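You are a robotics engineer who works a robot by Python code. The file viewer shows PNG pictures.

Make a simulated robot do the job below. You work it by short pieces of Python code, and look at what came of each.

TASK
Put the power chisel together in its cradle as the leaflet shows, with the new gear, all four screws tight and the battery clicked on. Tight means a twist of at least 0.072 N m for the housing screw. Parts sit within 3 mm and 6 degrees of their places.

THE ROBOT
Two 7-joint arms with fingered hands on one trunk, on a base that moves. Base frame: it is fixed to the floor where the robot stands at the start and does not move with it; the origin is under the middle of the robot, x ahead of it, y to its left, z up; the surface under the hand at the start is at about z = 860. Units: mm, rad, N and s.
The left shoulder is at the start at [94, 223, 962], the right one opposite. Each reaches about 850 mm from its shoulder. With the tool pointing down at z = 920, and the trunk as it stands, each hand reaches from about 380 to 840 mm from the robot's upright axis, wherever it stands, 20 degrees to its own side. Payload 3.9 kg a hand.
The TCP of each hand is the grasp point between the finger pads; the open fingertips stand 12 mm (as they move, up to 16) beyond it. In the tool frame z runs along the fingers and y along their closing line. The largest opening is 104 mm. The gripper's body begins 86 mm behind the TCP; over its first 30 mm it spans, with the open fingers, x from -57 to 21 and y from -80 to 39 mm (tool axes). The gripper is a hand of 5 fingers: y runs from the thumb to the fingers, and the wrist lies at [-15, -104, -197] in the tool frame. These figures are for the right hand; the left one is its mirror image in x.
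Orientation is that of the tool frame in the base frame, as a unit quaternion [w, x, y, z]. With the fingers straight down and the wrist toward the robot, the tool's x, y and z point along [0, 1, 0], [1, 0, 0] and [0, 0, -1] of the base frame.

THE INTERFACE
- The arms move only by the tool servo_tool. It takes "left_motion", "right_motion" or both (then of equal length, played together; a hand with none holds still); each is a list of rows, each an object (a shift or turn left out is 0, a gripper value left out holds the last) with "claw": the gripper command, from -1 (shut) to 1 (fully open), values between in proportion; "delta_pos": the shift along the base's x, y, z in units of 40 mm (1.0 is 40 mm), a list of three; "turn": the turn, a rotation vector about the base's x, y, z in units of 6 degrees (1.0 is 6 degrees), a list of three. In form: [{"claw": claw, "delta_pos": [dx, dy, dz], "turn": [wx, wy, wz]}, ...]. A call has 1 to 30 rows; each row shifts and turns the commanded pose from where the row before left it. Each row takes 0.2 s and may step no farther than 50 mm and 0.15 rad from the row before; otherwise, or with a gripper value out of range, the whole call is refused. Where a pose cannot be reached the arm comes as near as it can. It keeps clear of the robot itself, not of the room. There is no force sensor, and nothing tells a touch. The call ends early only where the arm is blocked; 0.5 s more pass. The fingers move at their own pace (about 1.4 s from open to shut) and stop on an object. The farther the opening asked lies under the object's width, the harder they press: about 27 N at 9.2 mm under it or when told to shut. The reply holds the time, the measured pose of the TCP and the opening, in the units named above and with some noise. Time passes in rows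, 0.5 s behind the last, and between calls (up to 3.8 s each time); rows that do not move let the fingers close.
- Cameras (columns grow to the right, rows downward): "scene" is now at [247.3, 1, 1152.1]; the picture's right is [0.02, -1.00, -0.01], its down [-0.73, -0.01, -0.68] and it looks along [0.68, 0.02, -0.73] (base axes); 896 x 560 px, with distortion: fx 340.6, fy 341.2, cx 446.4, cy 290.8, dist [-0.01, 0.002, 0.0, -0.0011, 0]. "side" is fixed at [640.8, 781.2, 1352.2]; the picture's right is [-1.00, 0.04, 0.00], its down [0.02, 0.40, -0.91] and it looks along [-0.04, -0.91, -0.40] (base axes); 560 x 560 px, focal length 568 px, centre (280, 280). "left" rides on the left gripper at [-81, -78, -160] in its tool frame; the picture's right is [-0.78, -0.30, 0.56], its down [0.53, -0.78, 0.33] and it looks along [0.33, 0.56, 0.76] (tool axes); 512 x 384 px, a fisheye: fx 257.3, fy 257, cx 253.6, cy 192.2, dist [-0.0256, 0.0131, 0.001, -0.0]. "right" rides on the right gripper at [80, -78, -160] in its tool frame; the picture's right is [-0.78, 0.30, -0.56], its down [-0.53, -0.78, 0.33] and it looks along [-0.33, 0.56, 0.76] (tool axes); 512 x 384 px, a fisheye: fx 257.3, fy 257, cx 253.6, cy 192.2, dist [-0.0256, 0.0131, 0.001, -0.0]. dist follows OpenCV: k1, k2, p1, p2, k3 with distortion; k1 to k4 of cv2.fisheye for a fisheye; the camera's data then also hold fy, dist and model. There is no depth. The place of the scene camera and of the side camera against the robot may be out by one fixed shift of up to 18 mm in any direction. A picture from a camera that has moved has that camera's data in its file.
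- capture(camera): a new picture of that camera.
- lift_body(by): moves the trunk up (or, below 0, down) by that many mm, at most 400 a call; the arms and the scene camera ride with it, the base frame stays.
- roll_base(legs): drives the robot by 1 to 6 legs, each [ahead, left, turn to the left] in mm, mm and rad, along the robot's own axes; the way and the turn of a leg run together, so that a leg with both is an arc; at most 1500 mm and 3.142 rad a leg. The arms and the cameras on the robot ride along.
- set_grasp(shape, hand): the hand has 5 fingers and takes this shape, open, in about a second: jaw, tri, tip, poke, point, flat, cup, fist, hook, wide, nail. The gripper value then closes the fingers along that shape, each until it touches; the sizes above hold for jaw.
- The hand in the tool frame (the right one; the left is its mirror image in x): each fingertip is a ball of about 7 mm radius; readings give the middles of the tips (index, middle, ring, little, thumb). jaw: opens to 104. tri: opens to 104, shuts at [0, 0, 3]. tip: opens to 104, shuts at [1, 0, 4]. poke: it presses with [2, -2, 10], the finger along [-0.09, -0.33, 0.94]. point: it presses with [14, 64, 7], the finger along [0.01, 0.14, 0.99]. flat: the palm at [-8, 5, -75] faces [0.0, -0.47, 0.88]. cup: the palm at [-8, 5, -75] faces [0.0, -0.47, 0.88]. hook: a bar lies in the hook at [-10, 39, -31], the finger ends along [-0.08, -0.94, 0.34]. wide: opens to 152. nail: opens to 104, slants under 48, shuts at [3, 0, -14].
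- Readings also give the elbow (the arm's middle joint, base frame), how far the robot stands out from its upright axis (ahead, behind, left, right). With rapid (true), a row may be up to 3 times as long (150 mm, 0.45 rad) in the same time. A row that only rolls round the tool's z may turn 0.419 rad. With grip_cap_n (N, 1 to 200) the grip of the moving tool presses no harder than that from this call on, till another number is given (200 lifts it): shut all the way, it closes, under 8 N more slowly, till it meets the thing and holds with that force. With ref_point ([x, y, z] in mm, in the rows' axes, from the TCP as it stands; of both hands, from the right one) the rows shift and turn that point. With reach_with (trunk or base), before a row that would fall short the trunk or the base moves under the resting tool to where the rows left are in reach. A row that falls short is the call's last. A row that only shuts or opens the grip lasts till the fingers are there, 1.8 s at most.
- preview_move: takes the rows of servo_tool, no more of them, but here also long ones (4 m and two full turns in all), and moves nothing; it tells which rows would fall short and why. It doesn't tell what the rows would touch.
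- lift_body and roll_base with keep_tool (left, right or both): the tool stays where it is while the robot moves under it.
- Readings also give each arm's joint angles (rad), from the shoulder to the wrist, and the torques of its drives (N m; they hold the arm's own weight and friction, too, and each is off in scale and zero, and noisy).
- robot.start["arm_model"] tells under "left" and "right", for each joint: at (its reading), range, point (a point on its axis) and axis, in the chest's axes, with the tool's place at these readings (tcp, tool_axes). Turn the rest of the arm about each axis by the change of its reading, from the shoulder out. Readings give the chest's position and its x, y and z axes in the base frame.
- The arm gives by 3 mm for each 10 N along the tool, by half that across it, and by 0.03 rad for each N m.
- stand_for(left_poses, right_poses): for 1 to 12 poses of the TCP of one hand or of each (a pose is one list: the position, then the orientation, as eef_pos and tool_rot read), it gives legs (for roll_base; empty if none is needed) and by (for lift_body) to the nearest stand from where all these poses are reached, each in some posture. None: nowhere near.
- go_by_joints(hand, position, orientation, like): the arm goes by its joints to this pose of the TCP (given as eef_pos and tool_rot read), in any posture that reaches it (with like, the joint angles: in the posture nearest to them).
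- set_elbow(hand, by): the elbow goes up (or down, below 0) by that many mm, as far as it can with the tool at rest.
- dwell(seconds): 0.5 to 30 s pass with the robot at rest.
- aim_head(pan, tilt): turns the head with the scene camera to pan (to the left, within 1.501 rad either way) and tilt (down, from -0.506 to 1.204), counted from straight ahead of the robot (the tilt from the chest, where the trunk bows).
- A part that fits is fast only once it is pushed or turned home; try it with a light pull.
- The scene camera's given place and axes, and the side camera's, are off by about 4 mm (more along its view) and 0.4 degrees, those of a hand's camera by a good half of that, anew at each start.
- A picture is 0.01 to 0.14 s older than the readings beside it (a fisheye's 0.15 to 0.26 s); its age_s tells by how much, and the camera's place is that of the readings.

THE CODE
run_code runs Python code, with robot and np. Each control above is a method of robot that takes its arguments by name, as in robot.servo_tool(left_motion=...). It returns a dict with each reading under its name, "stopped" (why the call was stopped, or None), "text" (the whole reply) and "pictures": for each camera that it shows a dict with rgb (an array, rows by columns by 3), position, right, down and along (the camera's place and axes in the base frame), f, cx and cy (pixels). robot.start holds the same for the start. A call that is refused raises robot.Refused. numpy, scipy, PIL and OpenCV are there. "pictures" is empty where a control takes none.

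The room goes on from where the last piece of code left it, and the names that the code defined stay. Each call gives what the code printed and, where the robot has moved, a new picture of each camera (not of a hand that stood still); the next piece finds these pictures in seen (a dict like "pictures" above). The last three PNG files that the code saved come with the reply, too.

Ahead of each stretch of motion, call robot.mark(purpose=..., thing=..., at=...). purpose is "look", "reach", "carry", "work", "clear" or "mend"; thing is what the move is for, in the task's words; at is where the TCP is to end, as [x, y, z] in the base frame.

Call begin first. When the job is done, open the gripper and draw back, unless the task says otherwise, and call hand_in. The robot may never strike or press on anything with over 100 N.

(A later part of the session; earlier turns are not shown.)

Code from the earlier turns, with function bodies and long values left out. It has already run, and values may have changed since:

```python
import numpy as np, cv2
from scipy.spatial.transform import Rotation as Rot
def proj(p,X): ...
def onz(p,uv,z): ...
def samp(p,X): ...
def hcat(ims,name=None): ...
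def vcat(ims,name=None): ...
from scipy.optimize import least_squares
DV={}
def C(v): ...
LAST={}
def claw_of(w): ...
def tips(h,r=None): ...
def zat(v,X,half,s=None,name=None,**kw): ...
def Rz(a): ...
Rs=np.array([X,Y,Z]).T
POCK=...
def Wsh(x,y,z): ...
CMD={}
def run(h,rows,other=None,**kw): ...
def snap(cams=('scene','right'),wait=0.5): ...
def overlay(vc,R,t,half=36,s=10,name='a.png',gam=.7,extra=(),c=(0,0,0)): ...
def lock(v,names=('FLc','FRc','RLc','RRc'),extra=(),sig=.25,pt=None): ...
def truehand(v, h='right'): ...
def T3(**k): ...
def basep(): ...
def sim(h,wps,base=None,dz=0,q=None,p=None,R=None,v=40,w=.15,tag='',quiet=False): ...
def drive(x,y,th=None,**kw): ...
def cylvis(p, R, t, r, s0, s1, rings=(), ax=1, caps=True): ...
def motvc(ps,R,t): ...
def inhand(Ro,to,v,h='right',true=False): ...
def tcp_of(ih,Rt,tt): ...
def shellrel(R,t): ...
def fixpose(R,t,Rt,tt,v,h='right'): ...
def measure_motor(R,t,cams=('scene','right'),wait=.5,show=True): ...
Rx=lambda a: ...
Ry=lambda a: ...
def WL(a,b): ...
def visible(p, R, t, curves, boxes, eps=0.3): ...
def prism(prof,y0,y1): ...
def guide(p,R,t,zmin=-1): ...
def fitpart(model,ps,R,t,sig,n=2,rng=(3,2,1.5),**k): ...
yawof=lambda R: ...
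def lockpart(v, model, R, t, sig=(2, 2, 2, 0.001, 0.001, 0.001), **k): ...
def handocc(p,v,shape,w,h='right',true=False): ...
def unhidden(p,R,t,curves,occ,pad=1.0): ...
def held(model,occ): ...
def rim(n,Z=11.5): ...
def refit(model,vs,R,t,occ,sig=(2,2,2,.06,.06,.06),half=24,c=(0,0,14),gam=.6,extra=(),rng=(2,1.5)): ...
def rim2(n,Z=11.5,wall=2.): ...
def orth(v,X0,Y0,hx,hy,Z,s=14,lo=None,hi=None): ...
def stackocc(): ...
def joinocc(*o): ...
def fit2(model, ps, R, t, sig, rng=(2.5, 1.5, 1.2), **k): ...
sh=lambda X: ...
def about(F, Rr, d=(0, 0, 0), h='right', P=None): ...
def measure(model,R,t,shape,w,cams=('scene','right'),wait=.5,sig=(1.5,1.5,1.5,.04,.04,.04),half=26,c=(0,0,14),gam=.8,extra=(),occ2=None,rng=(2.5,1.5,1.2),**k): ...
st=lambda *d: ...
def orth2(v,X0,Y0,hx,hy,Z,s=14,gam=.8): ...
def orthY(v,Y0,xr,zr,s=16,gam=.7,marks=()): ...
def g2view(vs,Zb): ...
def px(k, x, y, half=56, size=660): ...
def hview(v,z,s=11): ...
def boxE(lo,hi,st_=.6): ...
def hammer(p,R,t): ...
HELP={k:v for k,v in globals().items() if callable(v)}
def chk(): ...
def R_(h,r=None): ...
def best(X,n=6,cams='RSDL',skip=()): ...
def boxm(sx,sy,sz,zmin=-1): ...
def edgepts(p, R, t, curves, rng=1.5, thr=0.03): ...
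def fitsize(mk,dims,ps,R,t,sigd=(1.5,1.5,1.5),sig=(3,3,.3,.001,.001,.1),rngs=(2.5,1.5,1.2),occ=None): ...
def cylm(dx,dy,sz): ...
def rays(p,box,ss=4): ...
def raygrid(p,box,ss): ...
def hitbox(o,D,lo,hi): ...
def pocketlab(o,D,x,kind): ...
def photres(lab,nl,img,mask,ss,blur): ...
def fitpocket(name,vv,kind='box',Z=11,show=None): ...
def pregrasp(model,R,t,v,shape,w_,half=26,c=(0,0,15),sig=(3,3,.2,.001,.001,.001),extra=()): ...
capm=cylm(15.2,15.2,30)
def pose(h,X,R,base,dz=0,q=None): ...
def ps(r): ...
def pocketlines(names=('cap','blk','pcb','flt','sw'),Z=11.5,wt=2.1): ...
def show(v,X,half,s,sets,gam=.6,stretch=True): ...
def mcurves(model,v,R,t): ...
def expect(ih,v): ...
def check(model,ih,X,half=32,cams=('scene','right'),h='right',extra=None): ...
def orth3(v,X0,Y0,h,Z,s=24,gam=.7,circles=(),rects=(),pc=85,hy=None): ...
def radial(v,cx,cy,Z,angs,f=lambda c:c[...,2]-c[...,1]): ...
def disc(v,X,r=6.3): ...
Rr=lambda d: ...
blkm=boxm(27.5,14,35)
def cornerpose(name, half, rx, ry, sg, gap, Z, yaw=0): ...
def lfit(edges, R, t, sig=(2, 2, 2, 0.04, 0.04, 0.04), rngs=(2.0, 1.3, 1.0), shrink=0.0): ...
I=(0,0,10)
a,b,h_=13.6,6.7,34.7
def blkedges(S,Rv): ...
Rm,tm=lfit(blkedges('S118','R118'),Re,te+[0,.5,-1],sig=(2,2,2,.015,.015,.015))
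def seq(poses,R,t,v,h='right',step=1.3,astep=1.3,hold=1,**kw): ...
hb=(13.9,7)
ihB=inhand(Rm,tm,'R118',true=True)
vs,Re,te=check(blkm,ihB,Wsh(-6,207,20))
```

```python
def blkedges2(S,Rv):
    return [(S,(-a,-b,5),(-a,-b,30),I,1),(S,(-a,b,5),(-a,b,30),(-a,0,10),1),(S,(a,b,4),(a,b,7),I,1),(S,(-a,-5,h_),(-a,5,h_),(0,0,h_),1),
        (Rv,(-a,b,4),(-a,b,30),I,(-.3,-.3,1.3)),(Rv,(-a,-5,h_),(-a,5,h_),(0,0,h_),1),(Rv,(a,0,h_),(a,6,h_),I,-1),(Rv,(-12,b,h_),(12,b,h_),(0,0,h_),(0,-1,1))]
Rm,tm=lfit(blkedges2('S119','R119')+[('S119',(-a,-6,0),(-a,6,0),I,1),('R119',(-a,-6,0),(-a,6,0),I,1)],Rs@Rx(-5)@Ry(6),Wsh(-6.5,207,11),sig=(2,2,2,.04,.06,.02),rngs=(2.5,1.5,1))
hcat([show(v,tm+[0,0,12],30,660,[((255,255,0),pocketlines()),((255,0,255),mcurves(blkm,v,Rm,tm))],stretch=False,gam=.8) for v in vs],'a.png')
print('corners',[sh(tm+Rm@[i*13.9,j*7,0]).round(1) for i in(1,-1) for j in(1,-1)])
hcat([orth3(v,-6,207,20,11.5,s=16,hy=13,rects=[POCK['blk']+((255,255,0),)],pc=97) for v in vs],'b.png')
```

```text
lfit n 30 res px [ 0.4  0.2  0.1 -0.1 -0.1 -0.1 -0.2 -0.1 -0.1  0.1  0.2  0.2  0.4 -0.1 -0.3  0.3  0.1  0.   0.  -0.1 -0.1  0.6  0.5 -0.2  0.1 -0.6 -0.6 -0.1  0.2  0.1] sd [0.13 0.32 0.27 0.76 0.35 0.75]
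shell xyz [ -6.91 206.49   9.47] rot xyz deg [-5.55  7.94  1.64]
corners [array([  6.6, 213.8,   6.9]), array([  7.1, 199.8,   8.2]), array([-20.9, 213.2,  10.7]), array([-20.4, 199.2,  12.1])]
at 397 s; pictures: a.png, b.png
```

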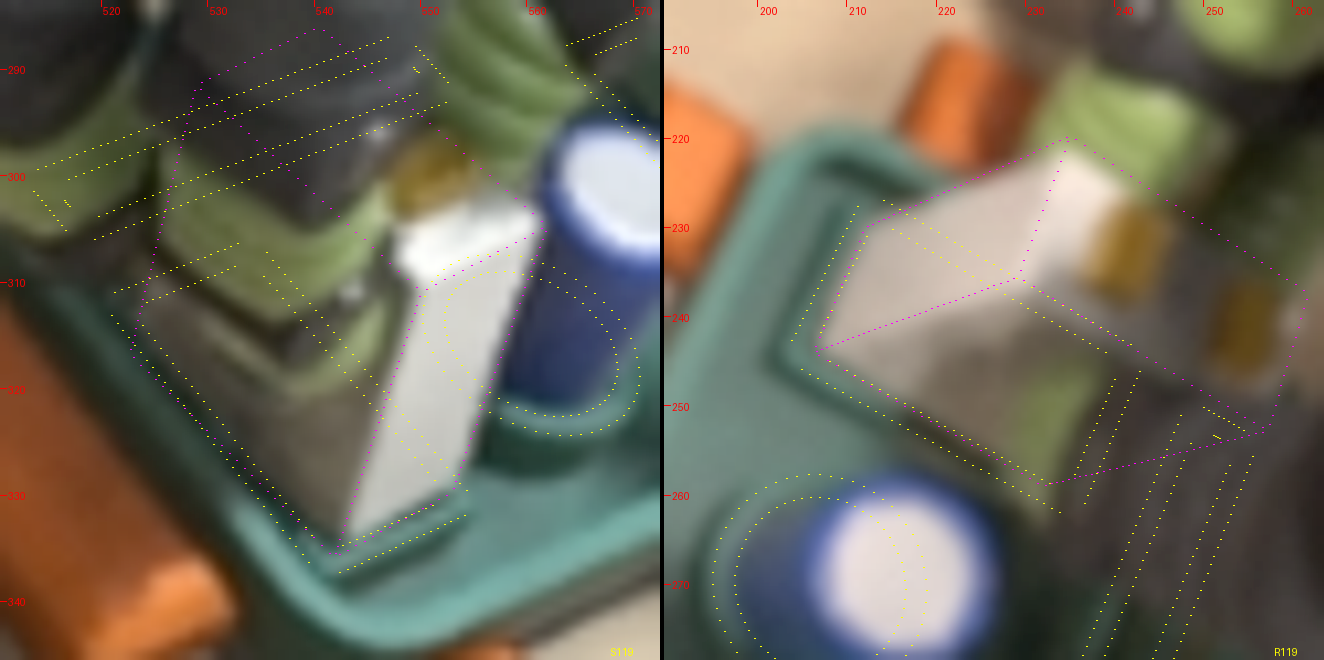

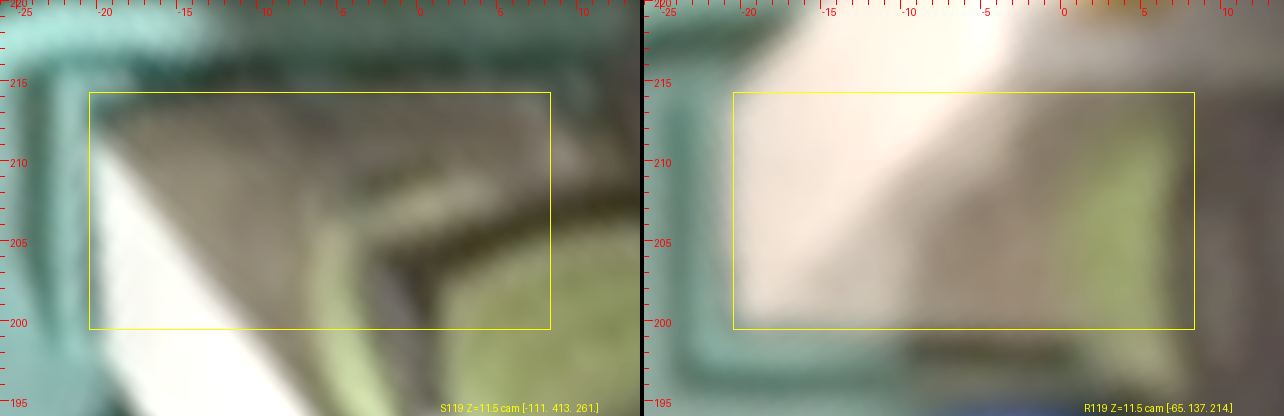

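```python
ihB=inhand(Rm,tm,'R119',true=True)
P0=sh(tm)
seq([(Rm,tm+[0.1,0,1.6]),(Rs@Rz(.8)@Rx(-5)@Ry(6.5),Wsh(P0[0]+1.1,P0[1]+.3,P0[2]+1.4)),(Rs@Rz(.8)@Rx(-4)@Ry(4.5),Wsh(P0[0]+1.0,P0[1]+.3,P0[2]-1.0))],Rm,tm,'R119',step=1.0,astep=1.0)
vs,Re,te=check(blkm,ihB,Wsh(-6,207,20))
```

```text
rows 7
views ['S120', 'R120']
S120 3 holes; px before [ 0.6  0.1  0.6  0.1  0.3 -0.4] after [ 0.1  0.1  0.1  0.1 -0.1 -0.3]
R120 2 holes; px before [-1.  -1.1 -0.8 -0.2] after [ 0.  -0.2  0.   0.2]
expected shell xyz [ -6.14 207.02   9.61] rot xyz deg [-3.81  4.69  0.18]
hand [ -1.15 210.17  40.37] true-cmd [ 0.57 -2.76  2.82] open 7.1 torques [6.76, -1.54, 3.61, -0.15, 0.48, 0.39, -0.06]
at 400 s; pictures: scene, right, side, a.png
```

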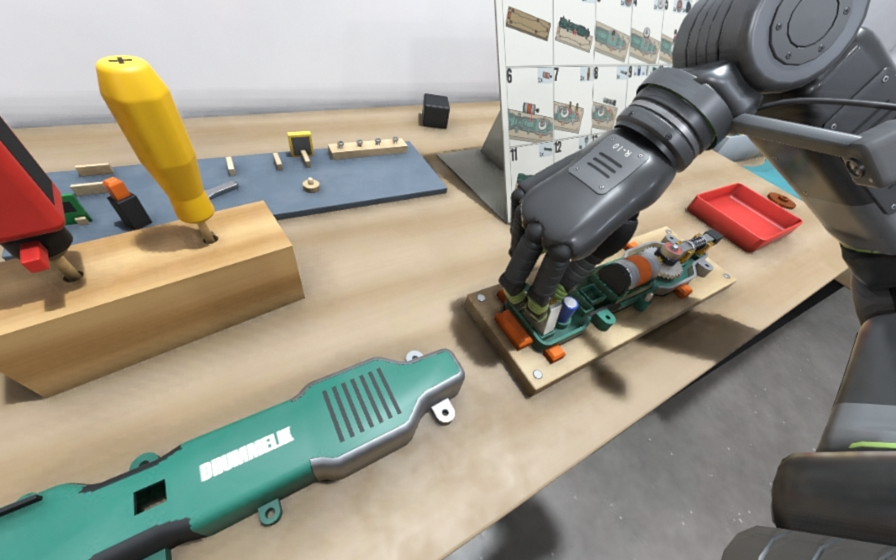

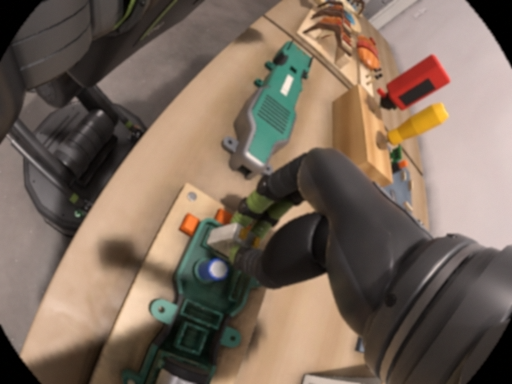

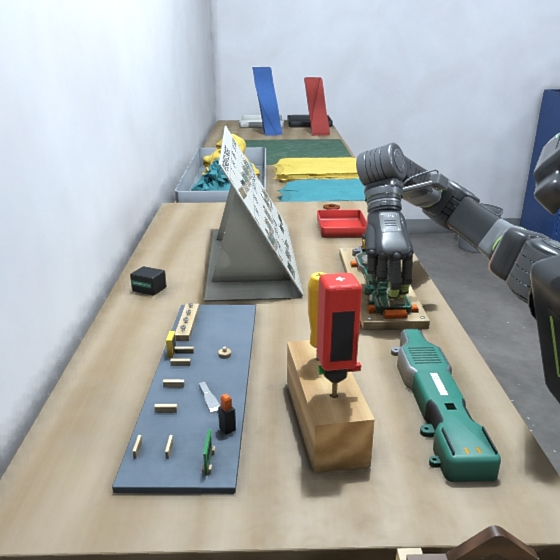

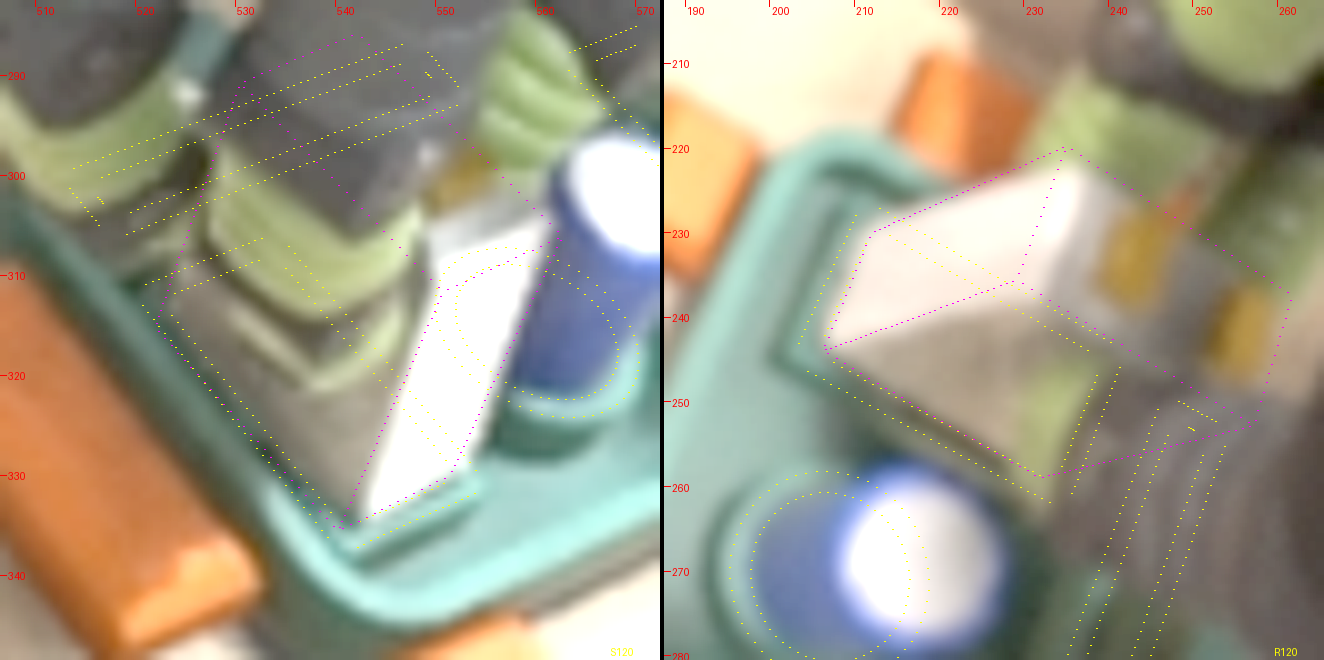

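```python
Rm,tm=lfit(blkedges2('S120','R120')+[('S120',(-a,-6,0),(-a,6,0),I,1),('R120',(-a,-6,0),(-a,6,0),I,1)],Rs@Rx(-4)@Ry(8),Wsh(-6.8,206.5,9.8),sig=(2,2,2,.04,.06,.03),rngs=(2.5,1.5,1))
print('corners',[sh(tm+Rm@[i*13.9,j*7,0]).round(1) for i in(1,-1) for j in(1,-1)])
rc=[POCK['blk']+((255,255,0),)]
vcat([hcat([orth3(v,-8,207,20,11.5,s=16,hy=12,rects=rc,pc=p_) for v,p_ in zip(vs,(75,90))]),hcat([orth3(v,-8,207,20,11.5,s=16,hy=12,rects=rc,pc=97) for v in ('S116','R115')])],'b.png')
hcat([show(v,Wsh(-16,207,14),16,660,[],stretch=False,gam=.6) for v in vs],'a.png')
```

```text
lfit n 32 res px [ 0.4  0.3  0.1 -0.  -0.2 -0.2 -0.2 -0.2 -0.1  0.1  0.1  0.1  0.4  0.3 -0.1  0.5  0.2  0.1 -0.1 -0.4 -0.   0.2 -0.4 -0.1  0.5 -0.2 -0.3 -0.3 -0.3 -0.  -0.1
  0. ] sd [0.13 0.42 0.23 0.97 0.3  0.67]
shell xyz [ -6.97 206.26   9.42] rot xyz deg [-5.82  6.93  1.17]
corners [array([  6.6, 213.4,   7. ]), array([  7. , 199.5,   8.4]), array([-21. , 213. ,  10.4]), array([-20.6, 199.1,  11.8])]
at 400 s; pictures: b.png, a.png
```

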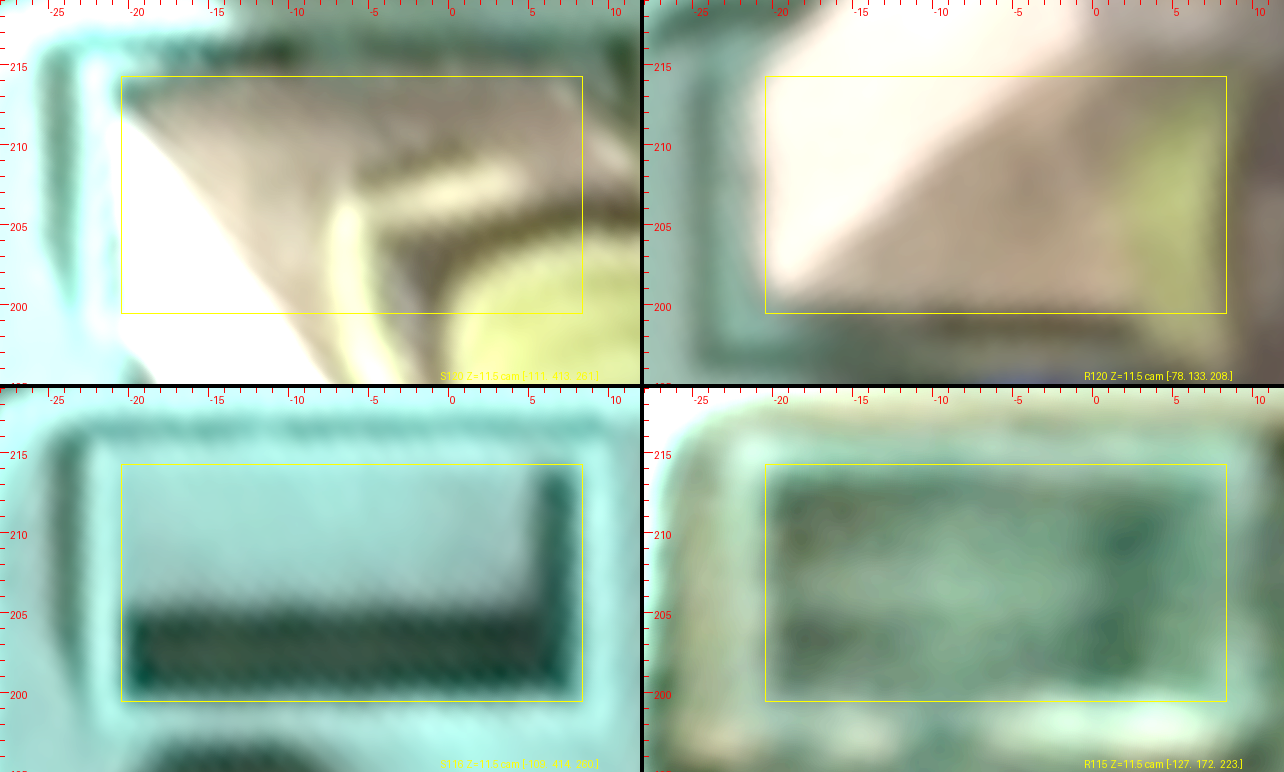

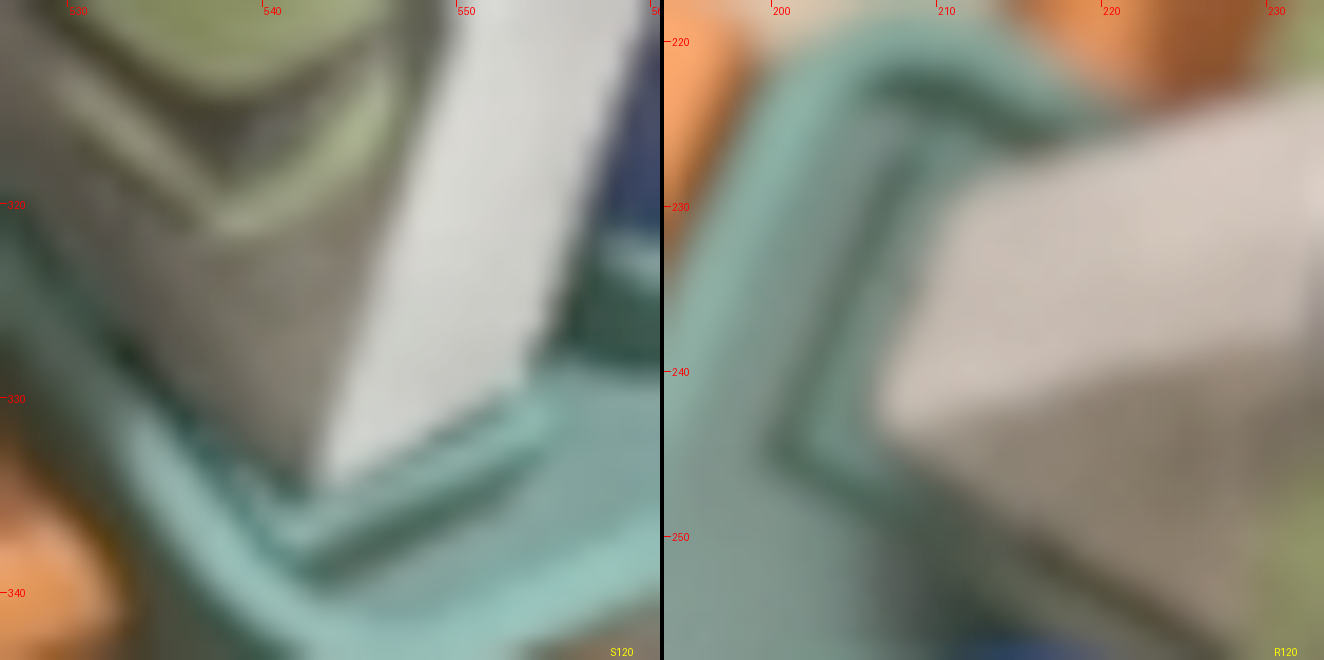

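```python
Rm118,tm118=lfit(blkedges('S118','R118'),Rs@Rx(-6.3)@Ry(2.5),Wsh(-6.5,205.1,16.7),sig=(2,2,2,.015,.015,.015)); ihB=inhand(Rm118,tm118,'R118',true=True)
Re,te=expect(ihB,'R120'); shellrel(Re,te)
seq([cornerpose('blk',hb,-5,4.5,(1,1),(0.1,0.1),9.8)],Re,te,'R120',step=0.9,astep=1.1)
vs,Re,te=check(blkm,ihB,Wsh(-6,207,20))
```

```text
lfit n 41 res px [-0.5 -0.3 -0.2  0.  -0.   0.1 -0.5 -0.3 -0.2 -0.1 -0.1 -0.  -0.1 -0.1 -0.1 -0.   0.2 -0.1 -0.   0.1  0.1  0.1  0.1  0.2  0.4  0.3 -0.2  0.1  0.3  0.2  0.2
  0.1  0.2  0.1  0.  -0.1  0.1  0.4 -0.1  0.  -0.1] sd [0.12 0.14 0.17 0.4  0.3  0.45]
shell xyz [ -6.52 205.07  16.64] rot xyz deg [-6.48  2.44 -0.44]
shell xyz [ -3.23 208.56   8.29] rot xyz deg [-3.48 -0.89 -1.77]
rows 6
views ['S121', 'R121']
S121 3 holes; px before [ 0.5  0.2  0.5  0.2  0.2 -0.4] after [ 0.1  0.1  0.1  0.2 -0.1 -0.3]
R121 1 holes; px before [-1.   0.4] after [-0.  0.]
expected shell xyz [ -5.31 206.26   8.28] rot xyz deg [-5.12  4.09  0.36]
hand [ -0.48 208.87  40.  ] true-cmd [ 0.56 -3.62 -0.37] open 7.0 torques [9.0, -1.78, 5.08, -0.98, 0.48, 0.41, -0.06]
at 402 s; pictures: scene, right, side, a.png
```

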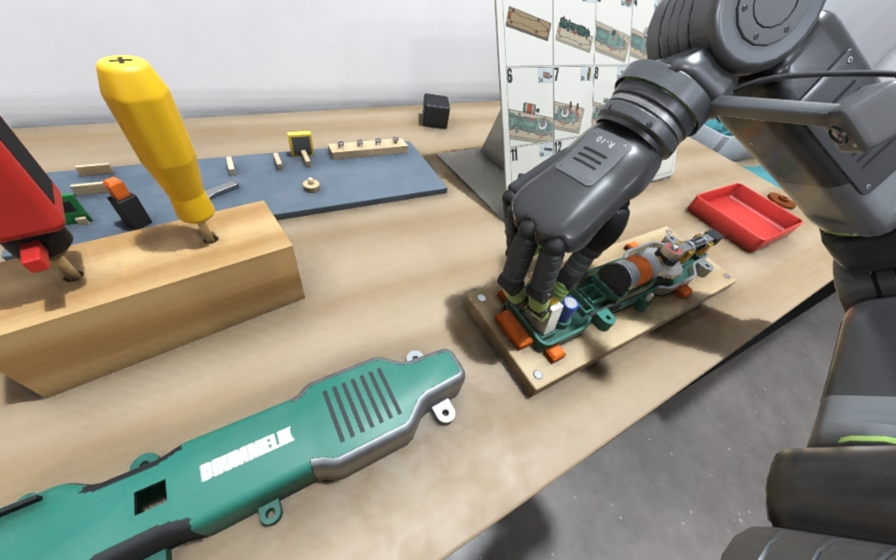

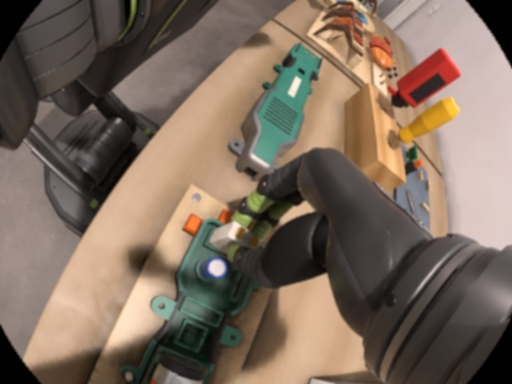

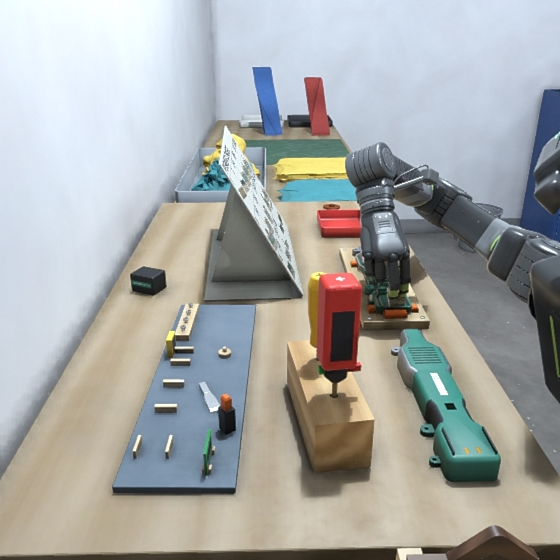

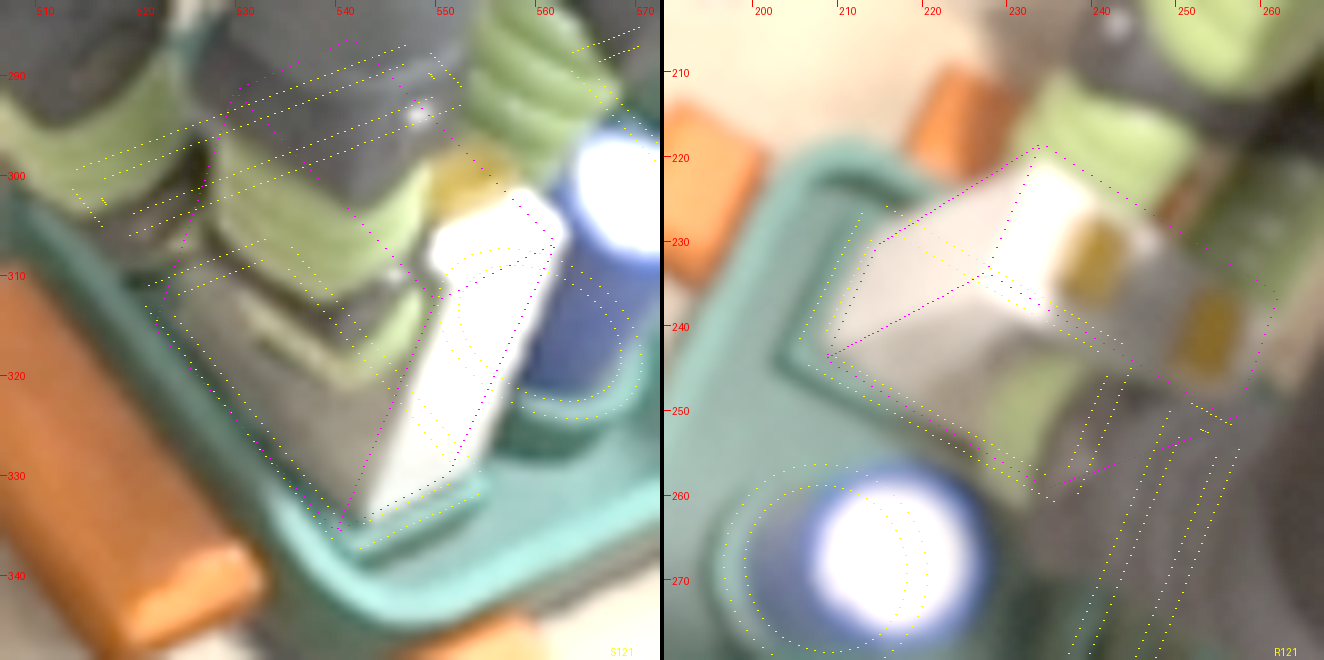

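```python
def blob(v,X,r_mm,f=None,sign=1):
    # centre of a round mark of known place, by matching a disc
    p=C(v); uv=proj(p,X); H,W=p['rgb'].shape[:2]
    if not(8<uv[0]<W-8 and 8<uv[1]<H-8): return None
    s=8; a=np.arange(-2.2*r_mm,2.2*r_mm,1/s); A,B=np.meshgrid(a,a); im=samp(p,np.stack([X[0]+A,X[1]+B,X[2]+0*A],-1)).astype(np.float32)
    g=(im[...,2]-.8*im[...,0]) if f is None else f(im); b=np.arange(-1.45*r_mm,1.45*r_mm,1/s); A,B=np.meshgrid(b,b)
    T=cv2.GaussianBlur((np.hypot(A,B)<r_mm).astype(np.float32),(0,0),.7*s); m=cv2.matchTemplate(sign*g,T,cv2.TM_CCOEFF_NORMED); k=np.unravel_index(m.argmax(),m.shape)
    if m.max()<.75 or min(k)==0 or k[0]==m.shape[0]-1 or k[1]==m.shape[1]-1: return None
    return proj(p,np.array([X[0]+a[k[1]]-b[0],X[1]+a[k[0]]-b[0],X[2]]))
p=C('S116'); MK={}
for n,uv,z,r_ in (('sRN',(540,375),879.5,4),('sRF',(482.5,298.5),879.5,4),('capT',None,912.3,6.5)):
    X=onz(p,np.array(uv,float),z) if uv else Wsh(-10.1,179.8,34.3)
    f=(lambda im:im[...,0]) if n=='capT' else None
    lock('S116') if n=='sRN' else None
    for it in range(2):
        obs={v:blob(v,X,r_,f) for v in ['S116','S106','S99','R64','R70','R71','R35','R115','R118','R120'] if not(n=='capT' and v in('S106','S99','R64','R70','R71','R35','R115'))}; obs={k:u for k,u in obs.items() if u is not None}
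        X,res=T3(**obs)
    print(n,sh(X).round(2),list(obs),res); MK[n]=(X,r_,f)
```

```text
S116 3 holes; px before [ 0.1 -0.1  0.1 -0.3  0.1 -0.2] after [ 0.   0.1  0.  -0.1 -0.   0. ]
sRN [-47.53 235.63   0.8 ] ['S116', 'S106', 'S99', 'R64', 'R70', 'R71', 'R35', 'R115', 'R118', 'R120'] [[0.3, 0.4], [0.2, 0.2], [-0.0, 0.1], [0.6, -0.4], [-0.7, -0.0], [-0.8, -0.5], [-0.2, 0.2], [-0.3, 0.2], [0.1, 0.9], [0.0, 0.3]]
sRF [ 46.89 235.69   0.4 ] ['S116', 'S106', 'S99', 'R64', 'R70', 'R71', 'R35', 'R115'] [[0.3, 0.3], [0.1, 0.0], [0.1, 0.0], [0.6, -0.1], [-0.2, -0.2], [-0.1, -0.3], [0.0, 0.2], [-0.4, -0.3]]
capT [-10.57 179.61  33.3 ] ['S116', 'R118', 'R120'] [[0.4, 0.7], [-0.1, 0.3], [1.1, 0.0]]
at 402 s; pictures: none, as the robot has not moved
```

```python
MK['sRN']=(Wsh(-47.4,235.7,0.6),4,None); MK['sRF']=(Wsh(47.0,235.7,0.6),4,None)
lock0=HELP['lock']; USE=['sRN','sRF','capT']
def lock(v,names=('FLc','FRc','RLc','RRc'),extra=(),sig=.25,pt=None):
    DV.pop(v,None); ex=list(extra)
    for n in USE:
        X,r_,f=MK[n]; uv=blob(v,X,r_,f)
        if uv is not None and np.linalg.norm(uv-proj(C(v),X))<3.5: ex.append((X,uv))
    return lock0(v,names=names,extra=ex,sig=sig,pt=pt)
HELP['lock']=lock
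for v in ['S118','R118','R119','R120','S121','R121']: lock(v)
for v in ['R118','R119','R120','R121']: print(v,sh(truehand(v)[0]).round(2))
print(sh(CMD['right'][0]))
Rm,tm=lfit(blkedges2('S121','R121')+[('S121',(-a,-6,0),(-a,6,0),I,1),('R121',(-a,-6,0),(-a,6,0),I,1)],Rs@Rx(-4)@Ry(4),Wsh(-6.5,206.3,10),sig=(2,2,2,.04,.06,.03),rngs=(2.5,1.5,1))
print('corners',[sh(tm+Rm@[i*13.9,j*7,0]).round(1) for i in(1,-1) for j in(1,-1)])
vs=['S121','R121']
hcat([orth3(v,-8,207,20,11.5,s=16,hy=12,rects=rc,pc=p_) for v,p_ in zip(vs,(85,90))],'b.png')
hcat([show(v,Wsh(-16,207,14),16,660,[],stretch=False,gam=.6) for v in vs],'a.png')
```

```text
S118 6 holes; px before [ 0.2  0.2  0.1 -0.   0.5  0.4  0.  -0.2  0.1 -0.   0.2 -0.1] after [-0.1  0.1 -0.1 -0.1  0.3  0.4 -0.2 -0.2  0.   0.  -0.  -0.2]
R118 4 holes; px before [-0.5  0.1 -0.9 -0.3 -1.2 -0.6 -0.7  0.2] after [ 0.1  0.3 -0.  -0.1 -0.3 -0.3  0.2  0.2]
R119 3 holes; px before [0.5 1.  0.  0.7 0.1 1.3] after [ 0.2  0.1 -0.2 -0.3 -0.   0.2]
R120 4 holes; px before [-0.4 -0.5  0.3 -0.9 -1.  -1.1 -0.8 -0.2] after [-0.2  0.3  0.7 -0.1 -0.3 -0.3 -0.2  0.2]
S121 6 holes; px before [ 0.3  0.3  0.1 -0.   0.3  0.2  0.5  0.2  0.5  0.2  0.2 -0.4] after [ 0.   0.2 -0.1 -0.1 -0.   0.1  0.1  0.1  0.1  0.1 -0.1 -0.4]
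R121 3 holes; px before [-0.6 -0.5 -0.7 -0.9 -1.   0.4] after [-0.   0.1  0.2 -0.4 -0.2  0.3]
R118 [ -2.21 208.37  47.34]
R119 [ -0.17 210.94  39.77]
R120 [ -0.78 210.25  40.25]
R121 [ -0.82 209.25  41.07]
[ -1.11 212.47  40.36]
lfit n 32 res px [ 0.3  0.2  0.1  0.1  0.  -0.1 -0.1 -0.1 -0.   0.1  0.2  0.2  0.3  0.5  0.1  0.3  0.2  0.  -0.1 -0.1 -0.2 -0.2  0.  -0.2  0.   0.1 -0.2 -0.1 -0.1 -0.   0.1
 -0.1] sd [0.11 0.35 0.24 0.78 0.27 0.63]
shell xyz [ -7.19 206.26  10.51] rot xyz deg [-4.2   6.12 -0.23]
corners [array([  6.6, 213.1,   8.5]), array([  6.6, 199.2,   9.5]), array([-21. , 213.4,  11.5]), array([-21. , 199.4,  12.5])]
at 402 s; pictures: b.png, a.png
```

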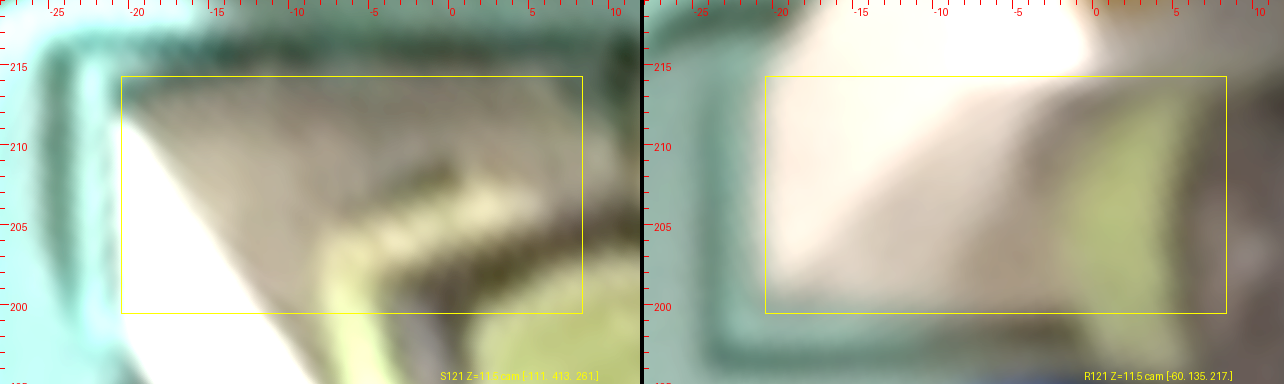

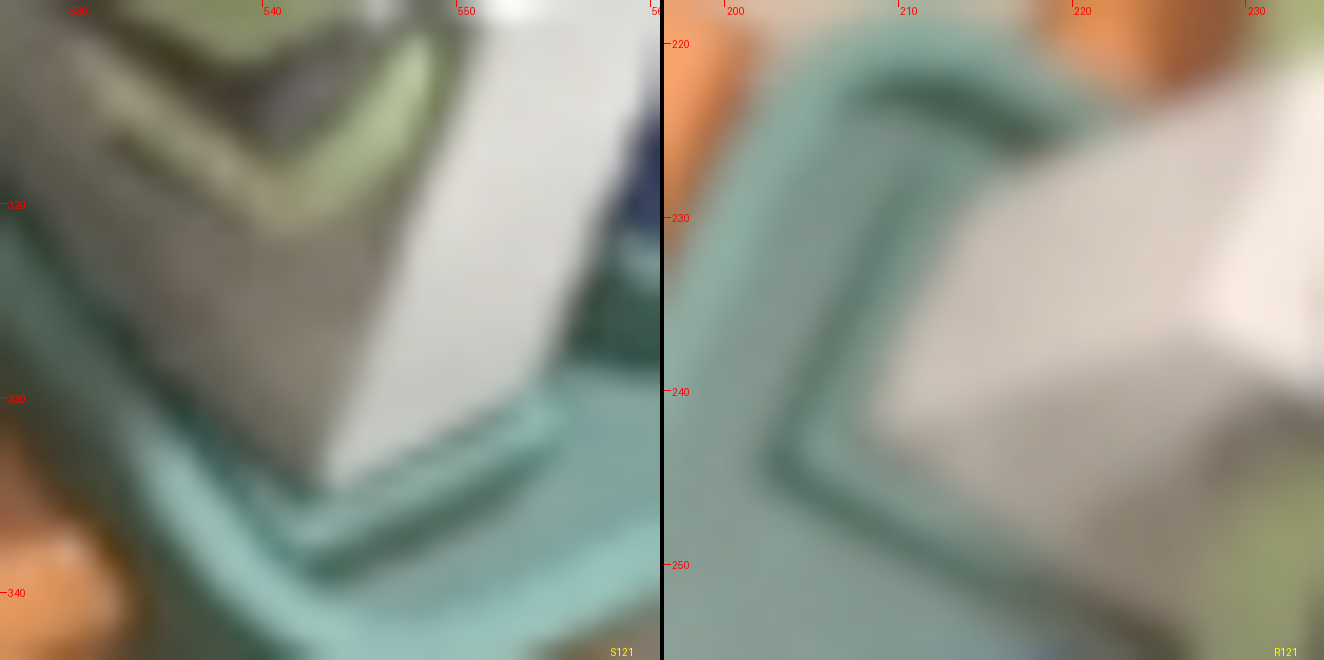

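```python
ihB=inhand(Rm,tm,'R121',true=True)
run('right',[st(0,0,1.1),st(0.5,0.2,0.1),st(0.7,0.3,0),st(0,0,0),st(0,0,-1.1),st(0,0,-1.1),st(0,0,-1.1),st(0,0,0)])
vs,Re,te=check(blkm,ihB,Wsh(-6,207,20))
```

```text
views ['S122', 'R122']
S122 6 holes; px before [ 0.2  0.2  0.1  0.1  0.3  0.1  0.7  0.2  0.6  0.1  0.3 -0.3] after [-0.1  0.1 -0.2  0.1 -0.   0.1  0.2  0.1  0.1  0.1 -0.1 -0.4]
R122 3 holes; px before [-0.8  2.  -1.   1.8 -1.   2.3] after [ 0.   0.2  0.  -0.3 -0.1  0.2]
expected shell xyz [ -6.03 206.63   8.47] rot xyz deg [-4.27  6.19 -0.22]
hand [  0.38 209.65  39.02] true-cmd [ 0.24 -3.35  0.76] open 6.6 torques [9.31, -1.54, 5.31, -1.24, 0.39, 0.64, -0.05]
at 404 s; pictures: scene, side, a.png
```

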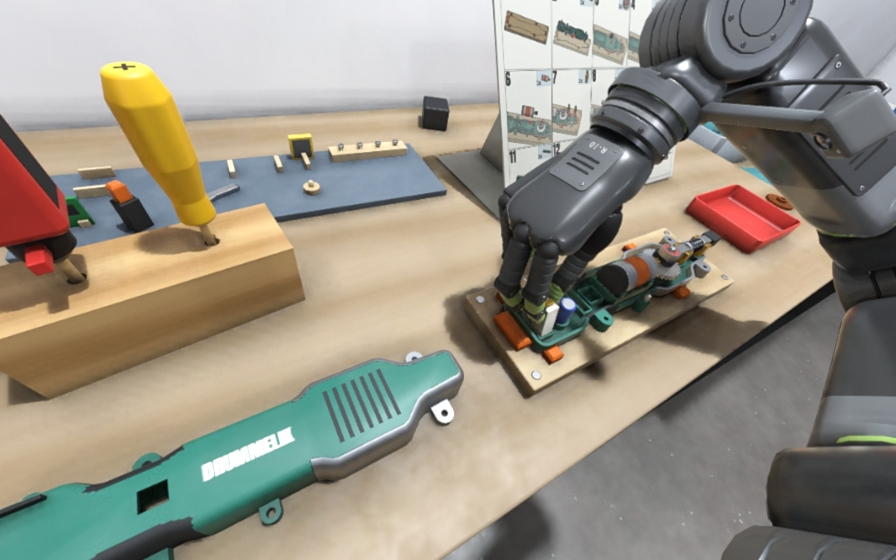

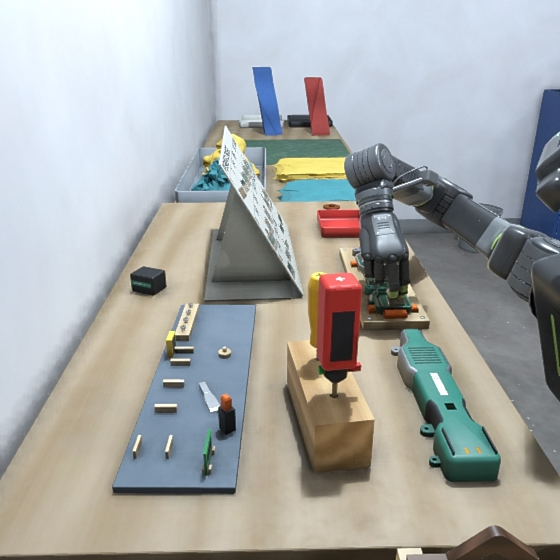

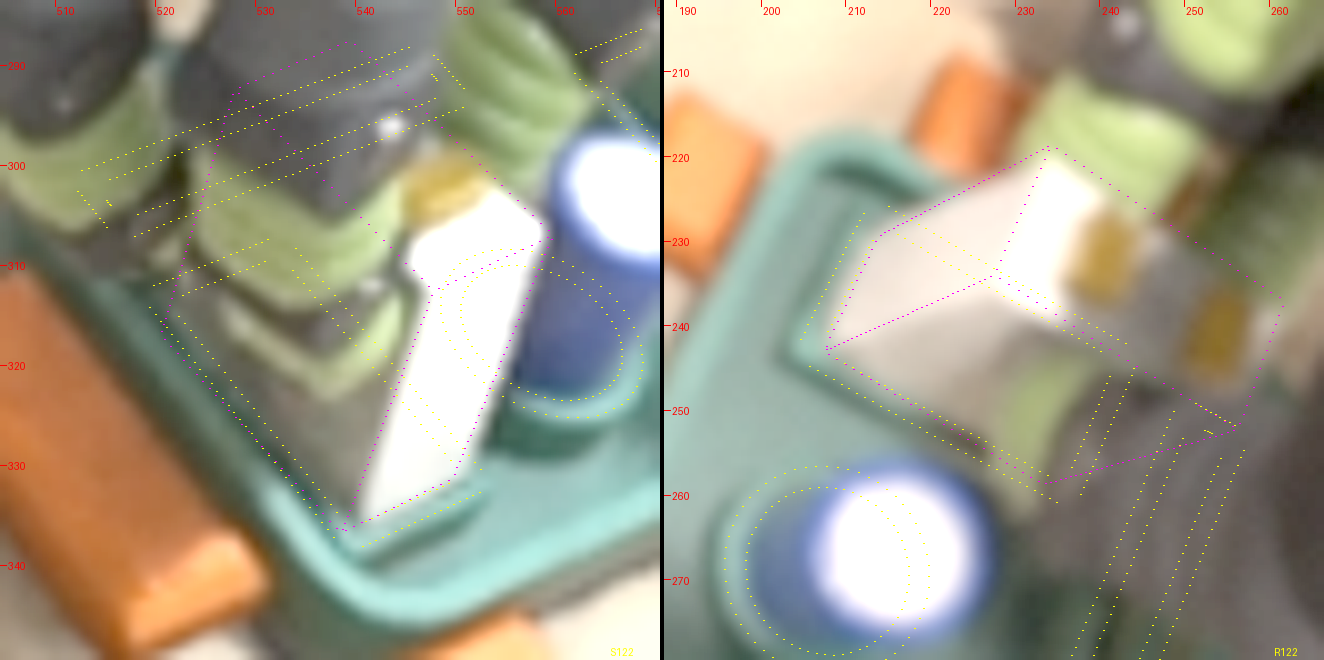

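```python
seq([(Rs@Rx(-3)@Ry(3),Wsh(-6.1,206.7,7.6)),(Rs@Rx(-2)@Ry(1.5),Wsh(-6.1,206.8,6.3))],Re,te,'R122',step=1.2,astep=1.3)
print(LAST['right_joint torques'],np.array([sh(x) for x in tips('right')]).round(1))
p,R=CMD['right']
robot.mark(purpose='clear',thing='white contact block',at=[float(x) for x in p+[0,0,35]])
run('right',[{'claw':claw_of(19)},dict(st(0,0.3,2),claw=claw_of(19)),dict(st(0,0.3,4),claw=claw_of(24)),st(0,0,10),st(0,0,12),st(0,0,6)])
vs=snap()
for v in vs: lock(v)
hcat([show(v,Wsh(-8,200,22),36,660,[((255,255,0),pocketlines()),((255,0,255),mcurves(blkm,v,Rs,Wsh(-6,206.8,3.3))+mcurves(capm,v,Rs,Wsh(-10.1,179.8,3.3)))],stretch=False,gam=.8) for v in vs],'a.png')
```

```text
rows 5
[7.77, -1.51, 5.14, -0.87, 0.47, 0.69, -0.03] [[-11.7 219.8  32.5]
 [  6.9 220.5  32.3]
 [ 23.6 206.3 101.1]
 [ 37.5 205.9 106.1]
 [ -1.3 196.6  33.7]]
views ['S123', 'R123']
S123 6 holes; px before [ 0.3  0.2  0.2 -0.1  0.5 -0.2  0.7  0.2  0.6  0.1  0.3 -0.3] after [-0.   0.2 -0.1  0.   0.2 -0.2  0.1  0.2  0.1  0.1 -0.1 -0.3]
R123 5 holes; px before [-0.3  1.7 -0.1  1.5 -0.1  2.3 -1.   1.5 -0.2  1.9] after [-0.   0.2  0.  -0.1  0.3  0.4 -0.4 -0.4  0.2 -0. ]
at 409 s; pictures: scene, right, side, a.png
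```

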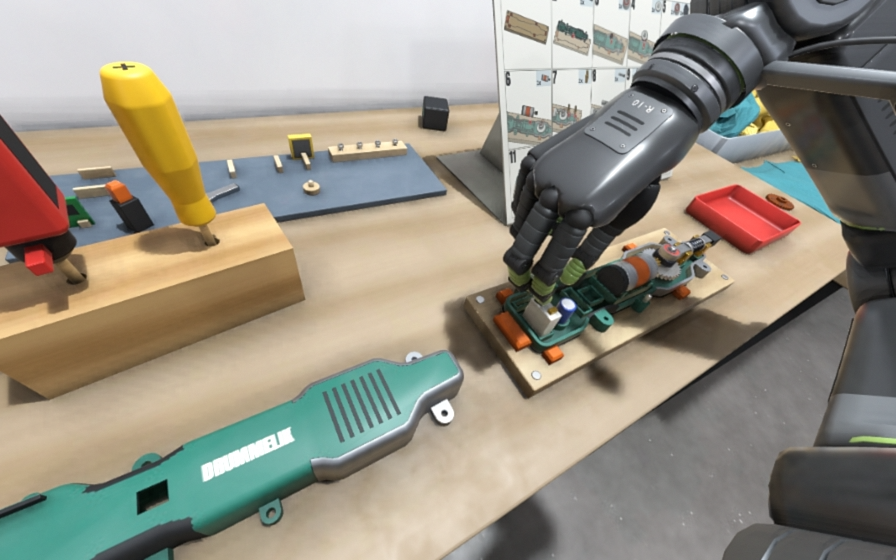

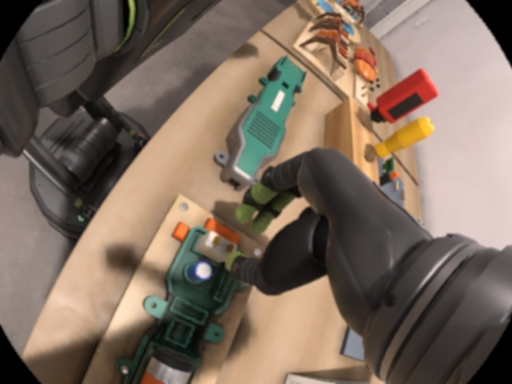

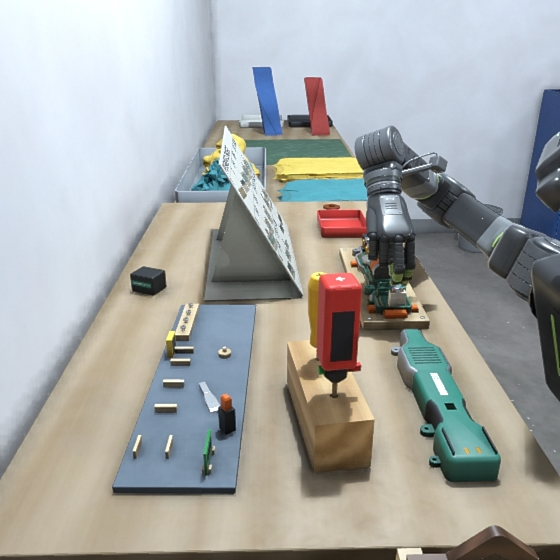

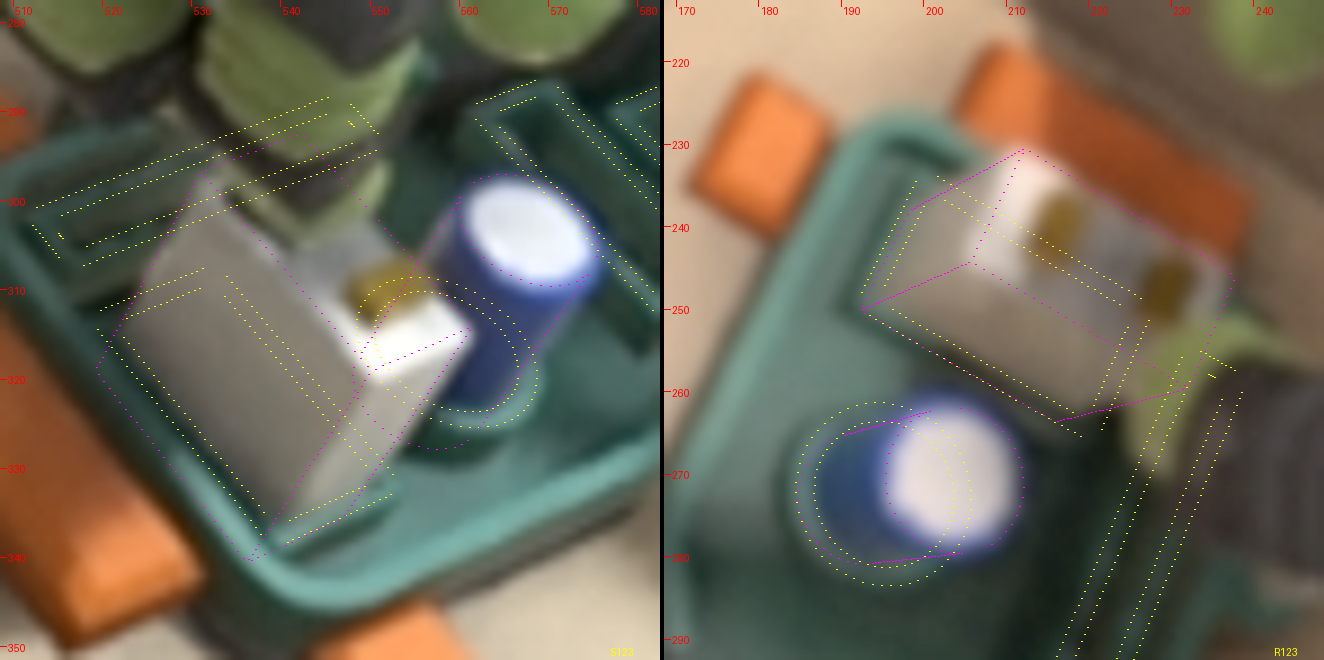

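```python
print(T3(R100=(21.7,215.3),R62=(148.7,294.2),D99=(204.2,453.3)))
print(T3(R100=(71.5,252.5),R62=(212,321.5),D99=(208.6,429.2),S106=(63.3,185.3)))
vv=['R100','R102','R62','R63','D99']
RP,tP,dP=fitsize(boxm,(4,44,27),[C(v) for v in vv],Rz(-2.5),np.array([708.5,256,869.4]),sigd=(.3,.5,1.5),sig=(2,2,.3,.001,.001,.03),rngs=(2,1.5,1.2))
overlay([(C(v),boxm(*dP)(C(v),RP,tP)) for v in vv+['S106']],RP,tP,half=34,s=4.5,c=(0,0,15),name='a.png')
ims=[zat(k,np.array([692,197,893.]),36,gam=.6).resize((440,440)) for k in ['R100','R62','S106','D99','R42','R73']]
vcat([hcat(ims[:3]),hcat(ims[3:])],'b.png')
```

```text
(array([710.2, 276.1, 899.5]), [[0.6, -1.6], [-0.3, 2.1], [-0.2, 0.1]])
(array([707.9, 231.9, 899.4]), [[-1.4, -3.2], [-1.3, 1.3], [0.3, -0.8], [3.3, 0.4]])
t [708.72 255.75 869.31] rot [ 0.  -0.5 -3.1] dims [ 3.66 44.63 28.14] n [186, 165, 48, 250, 187] med 0.42
at 409 s; pictures: a.png, b.png
```

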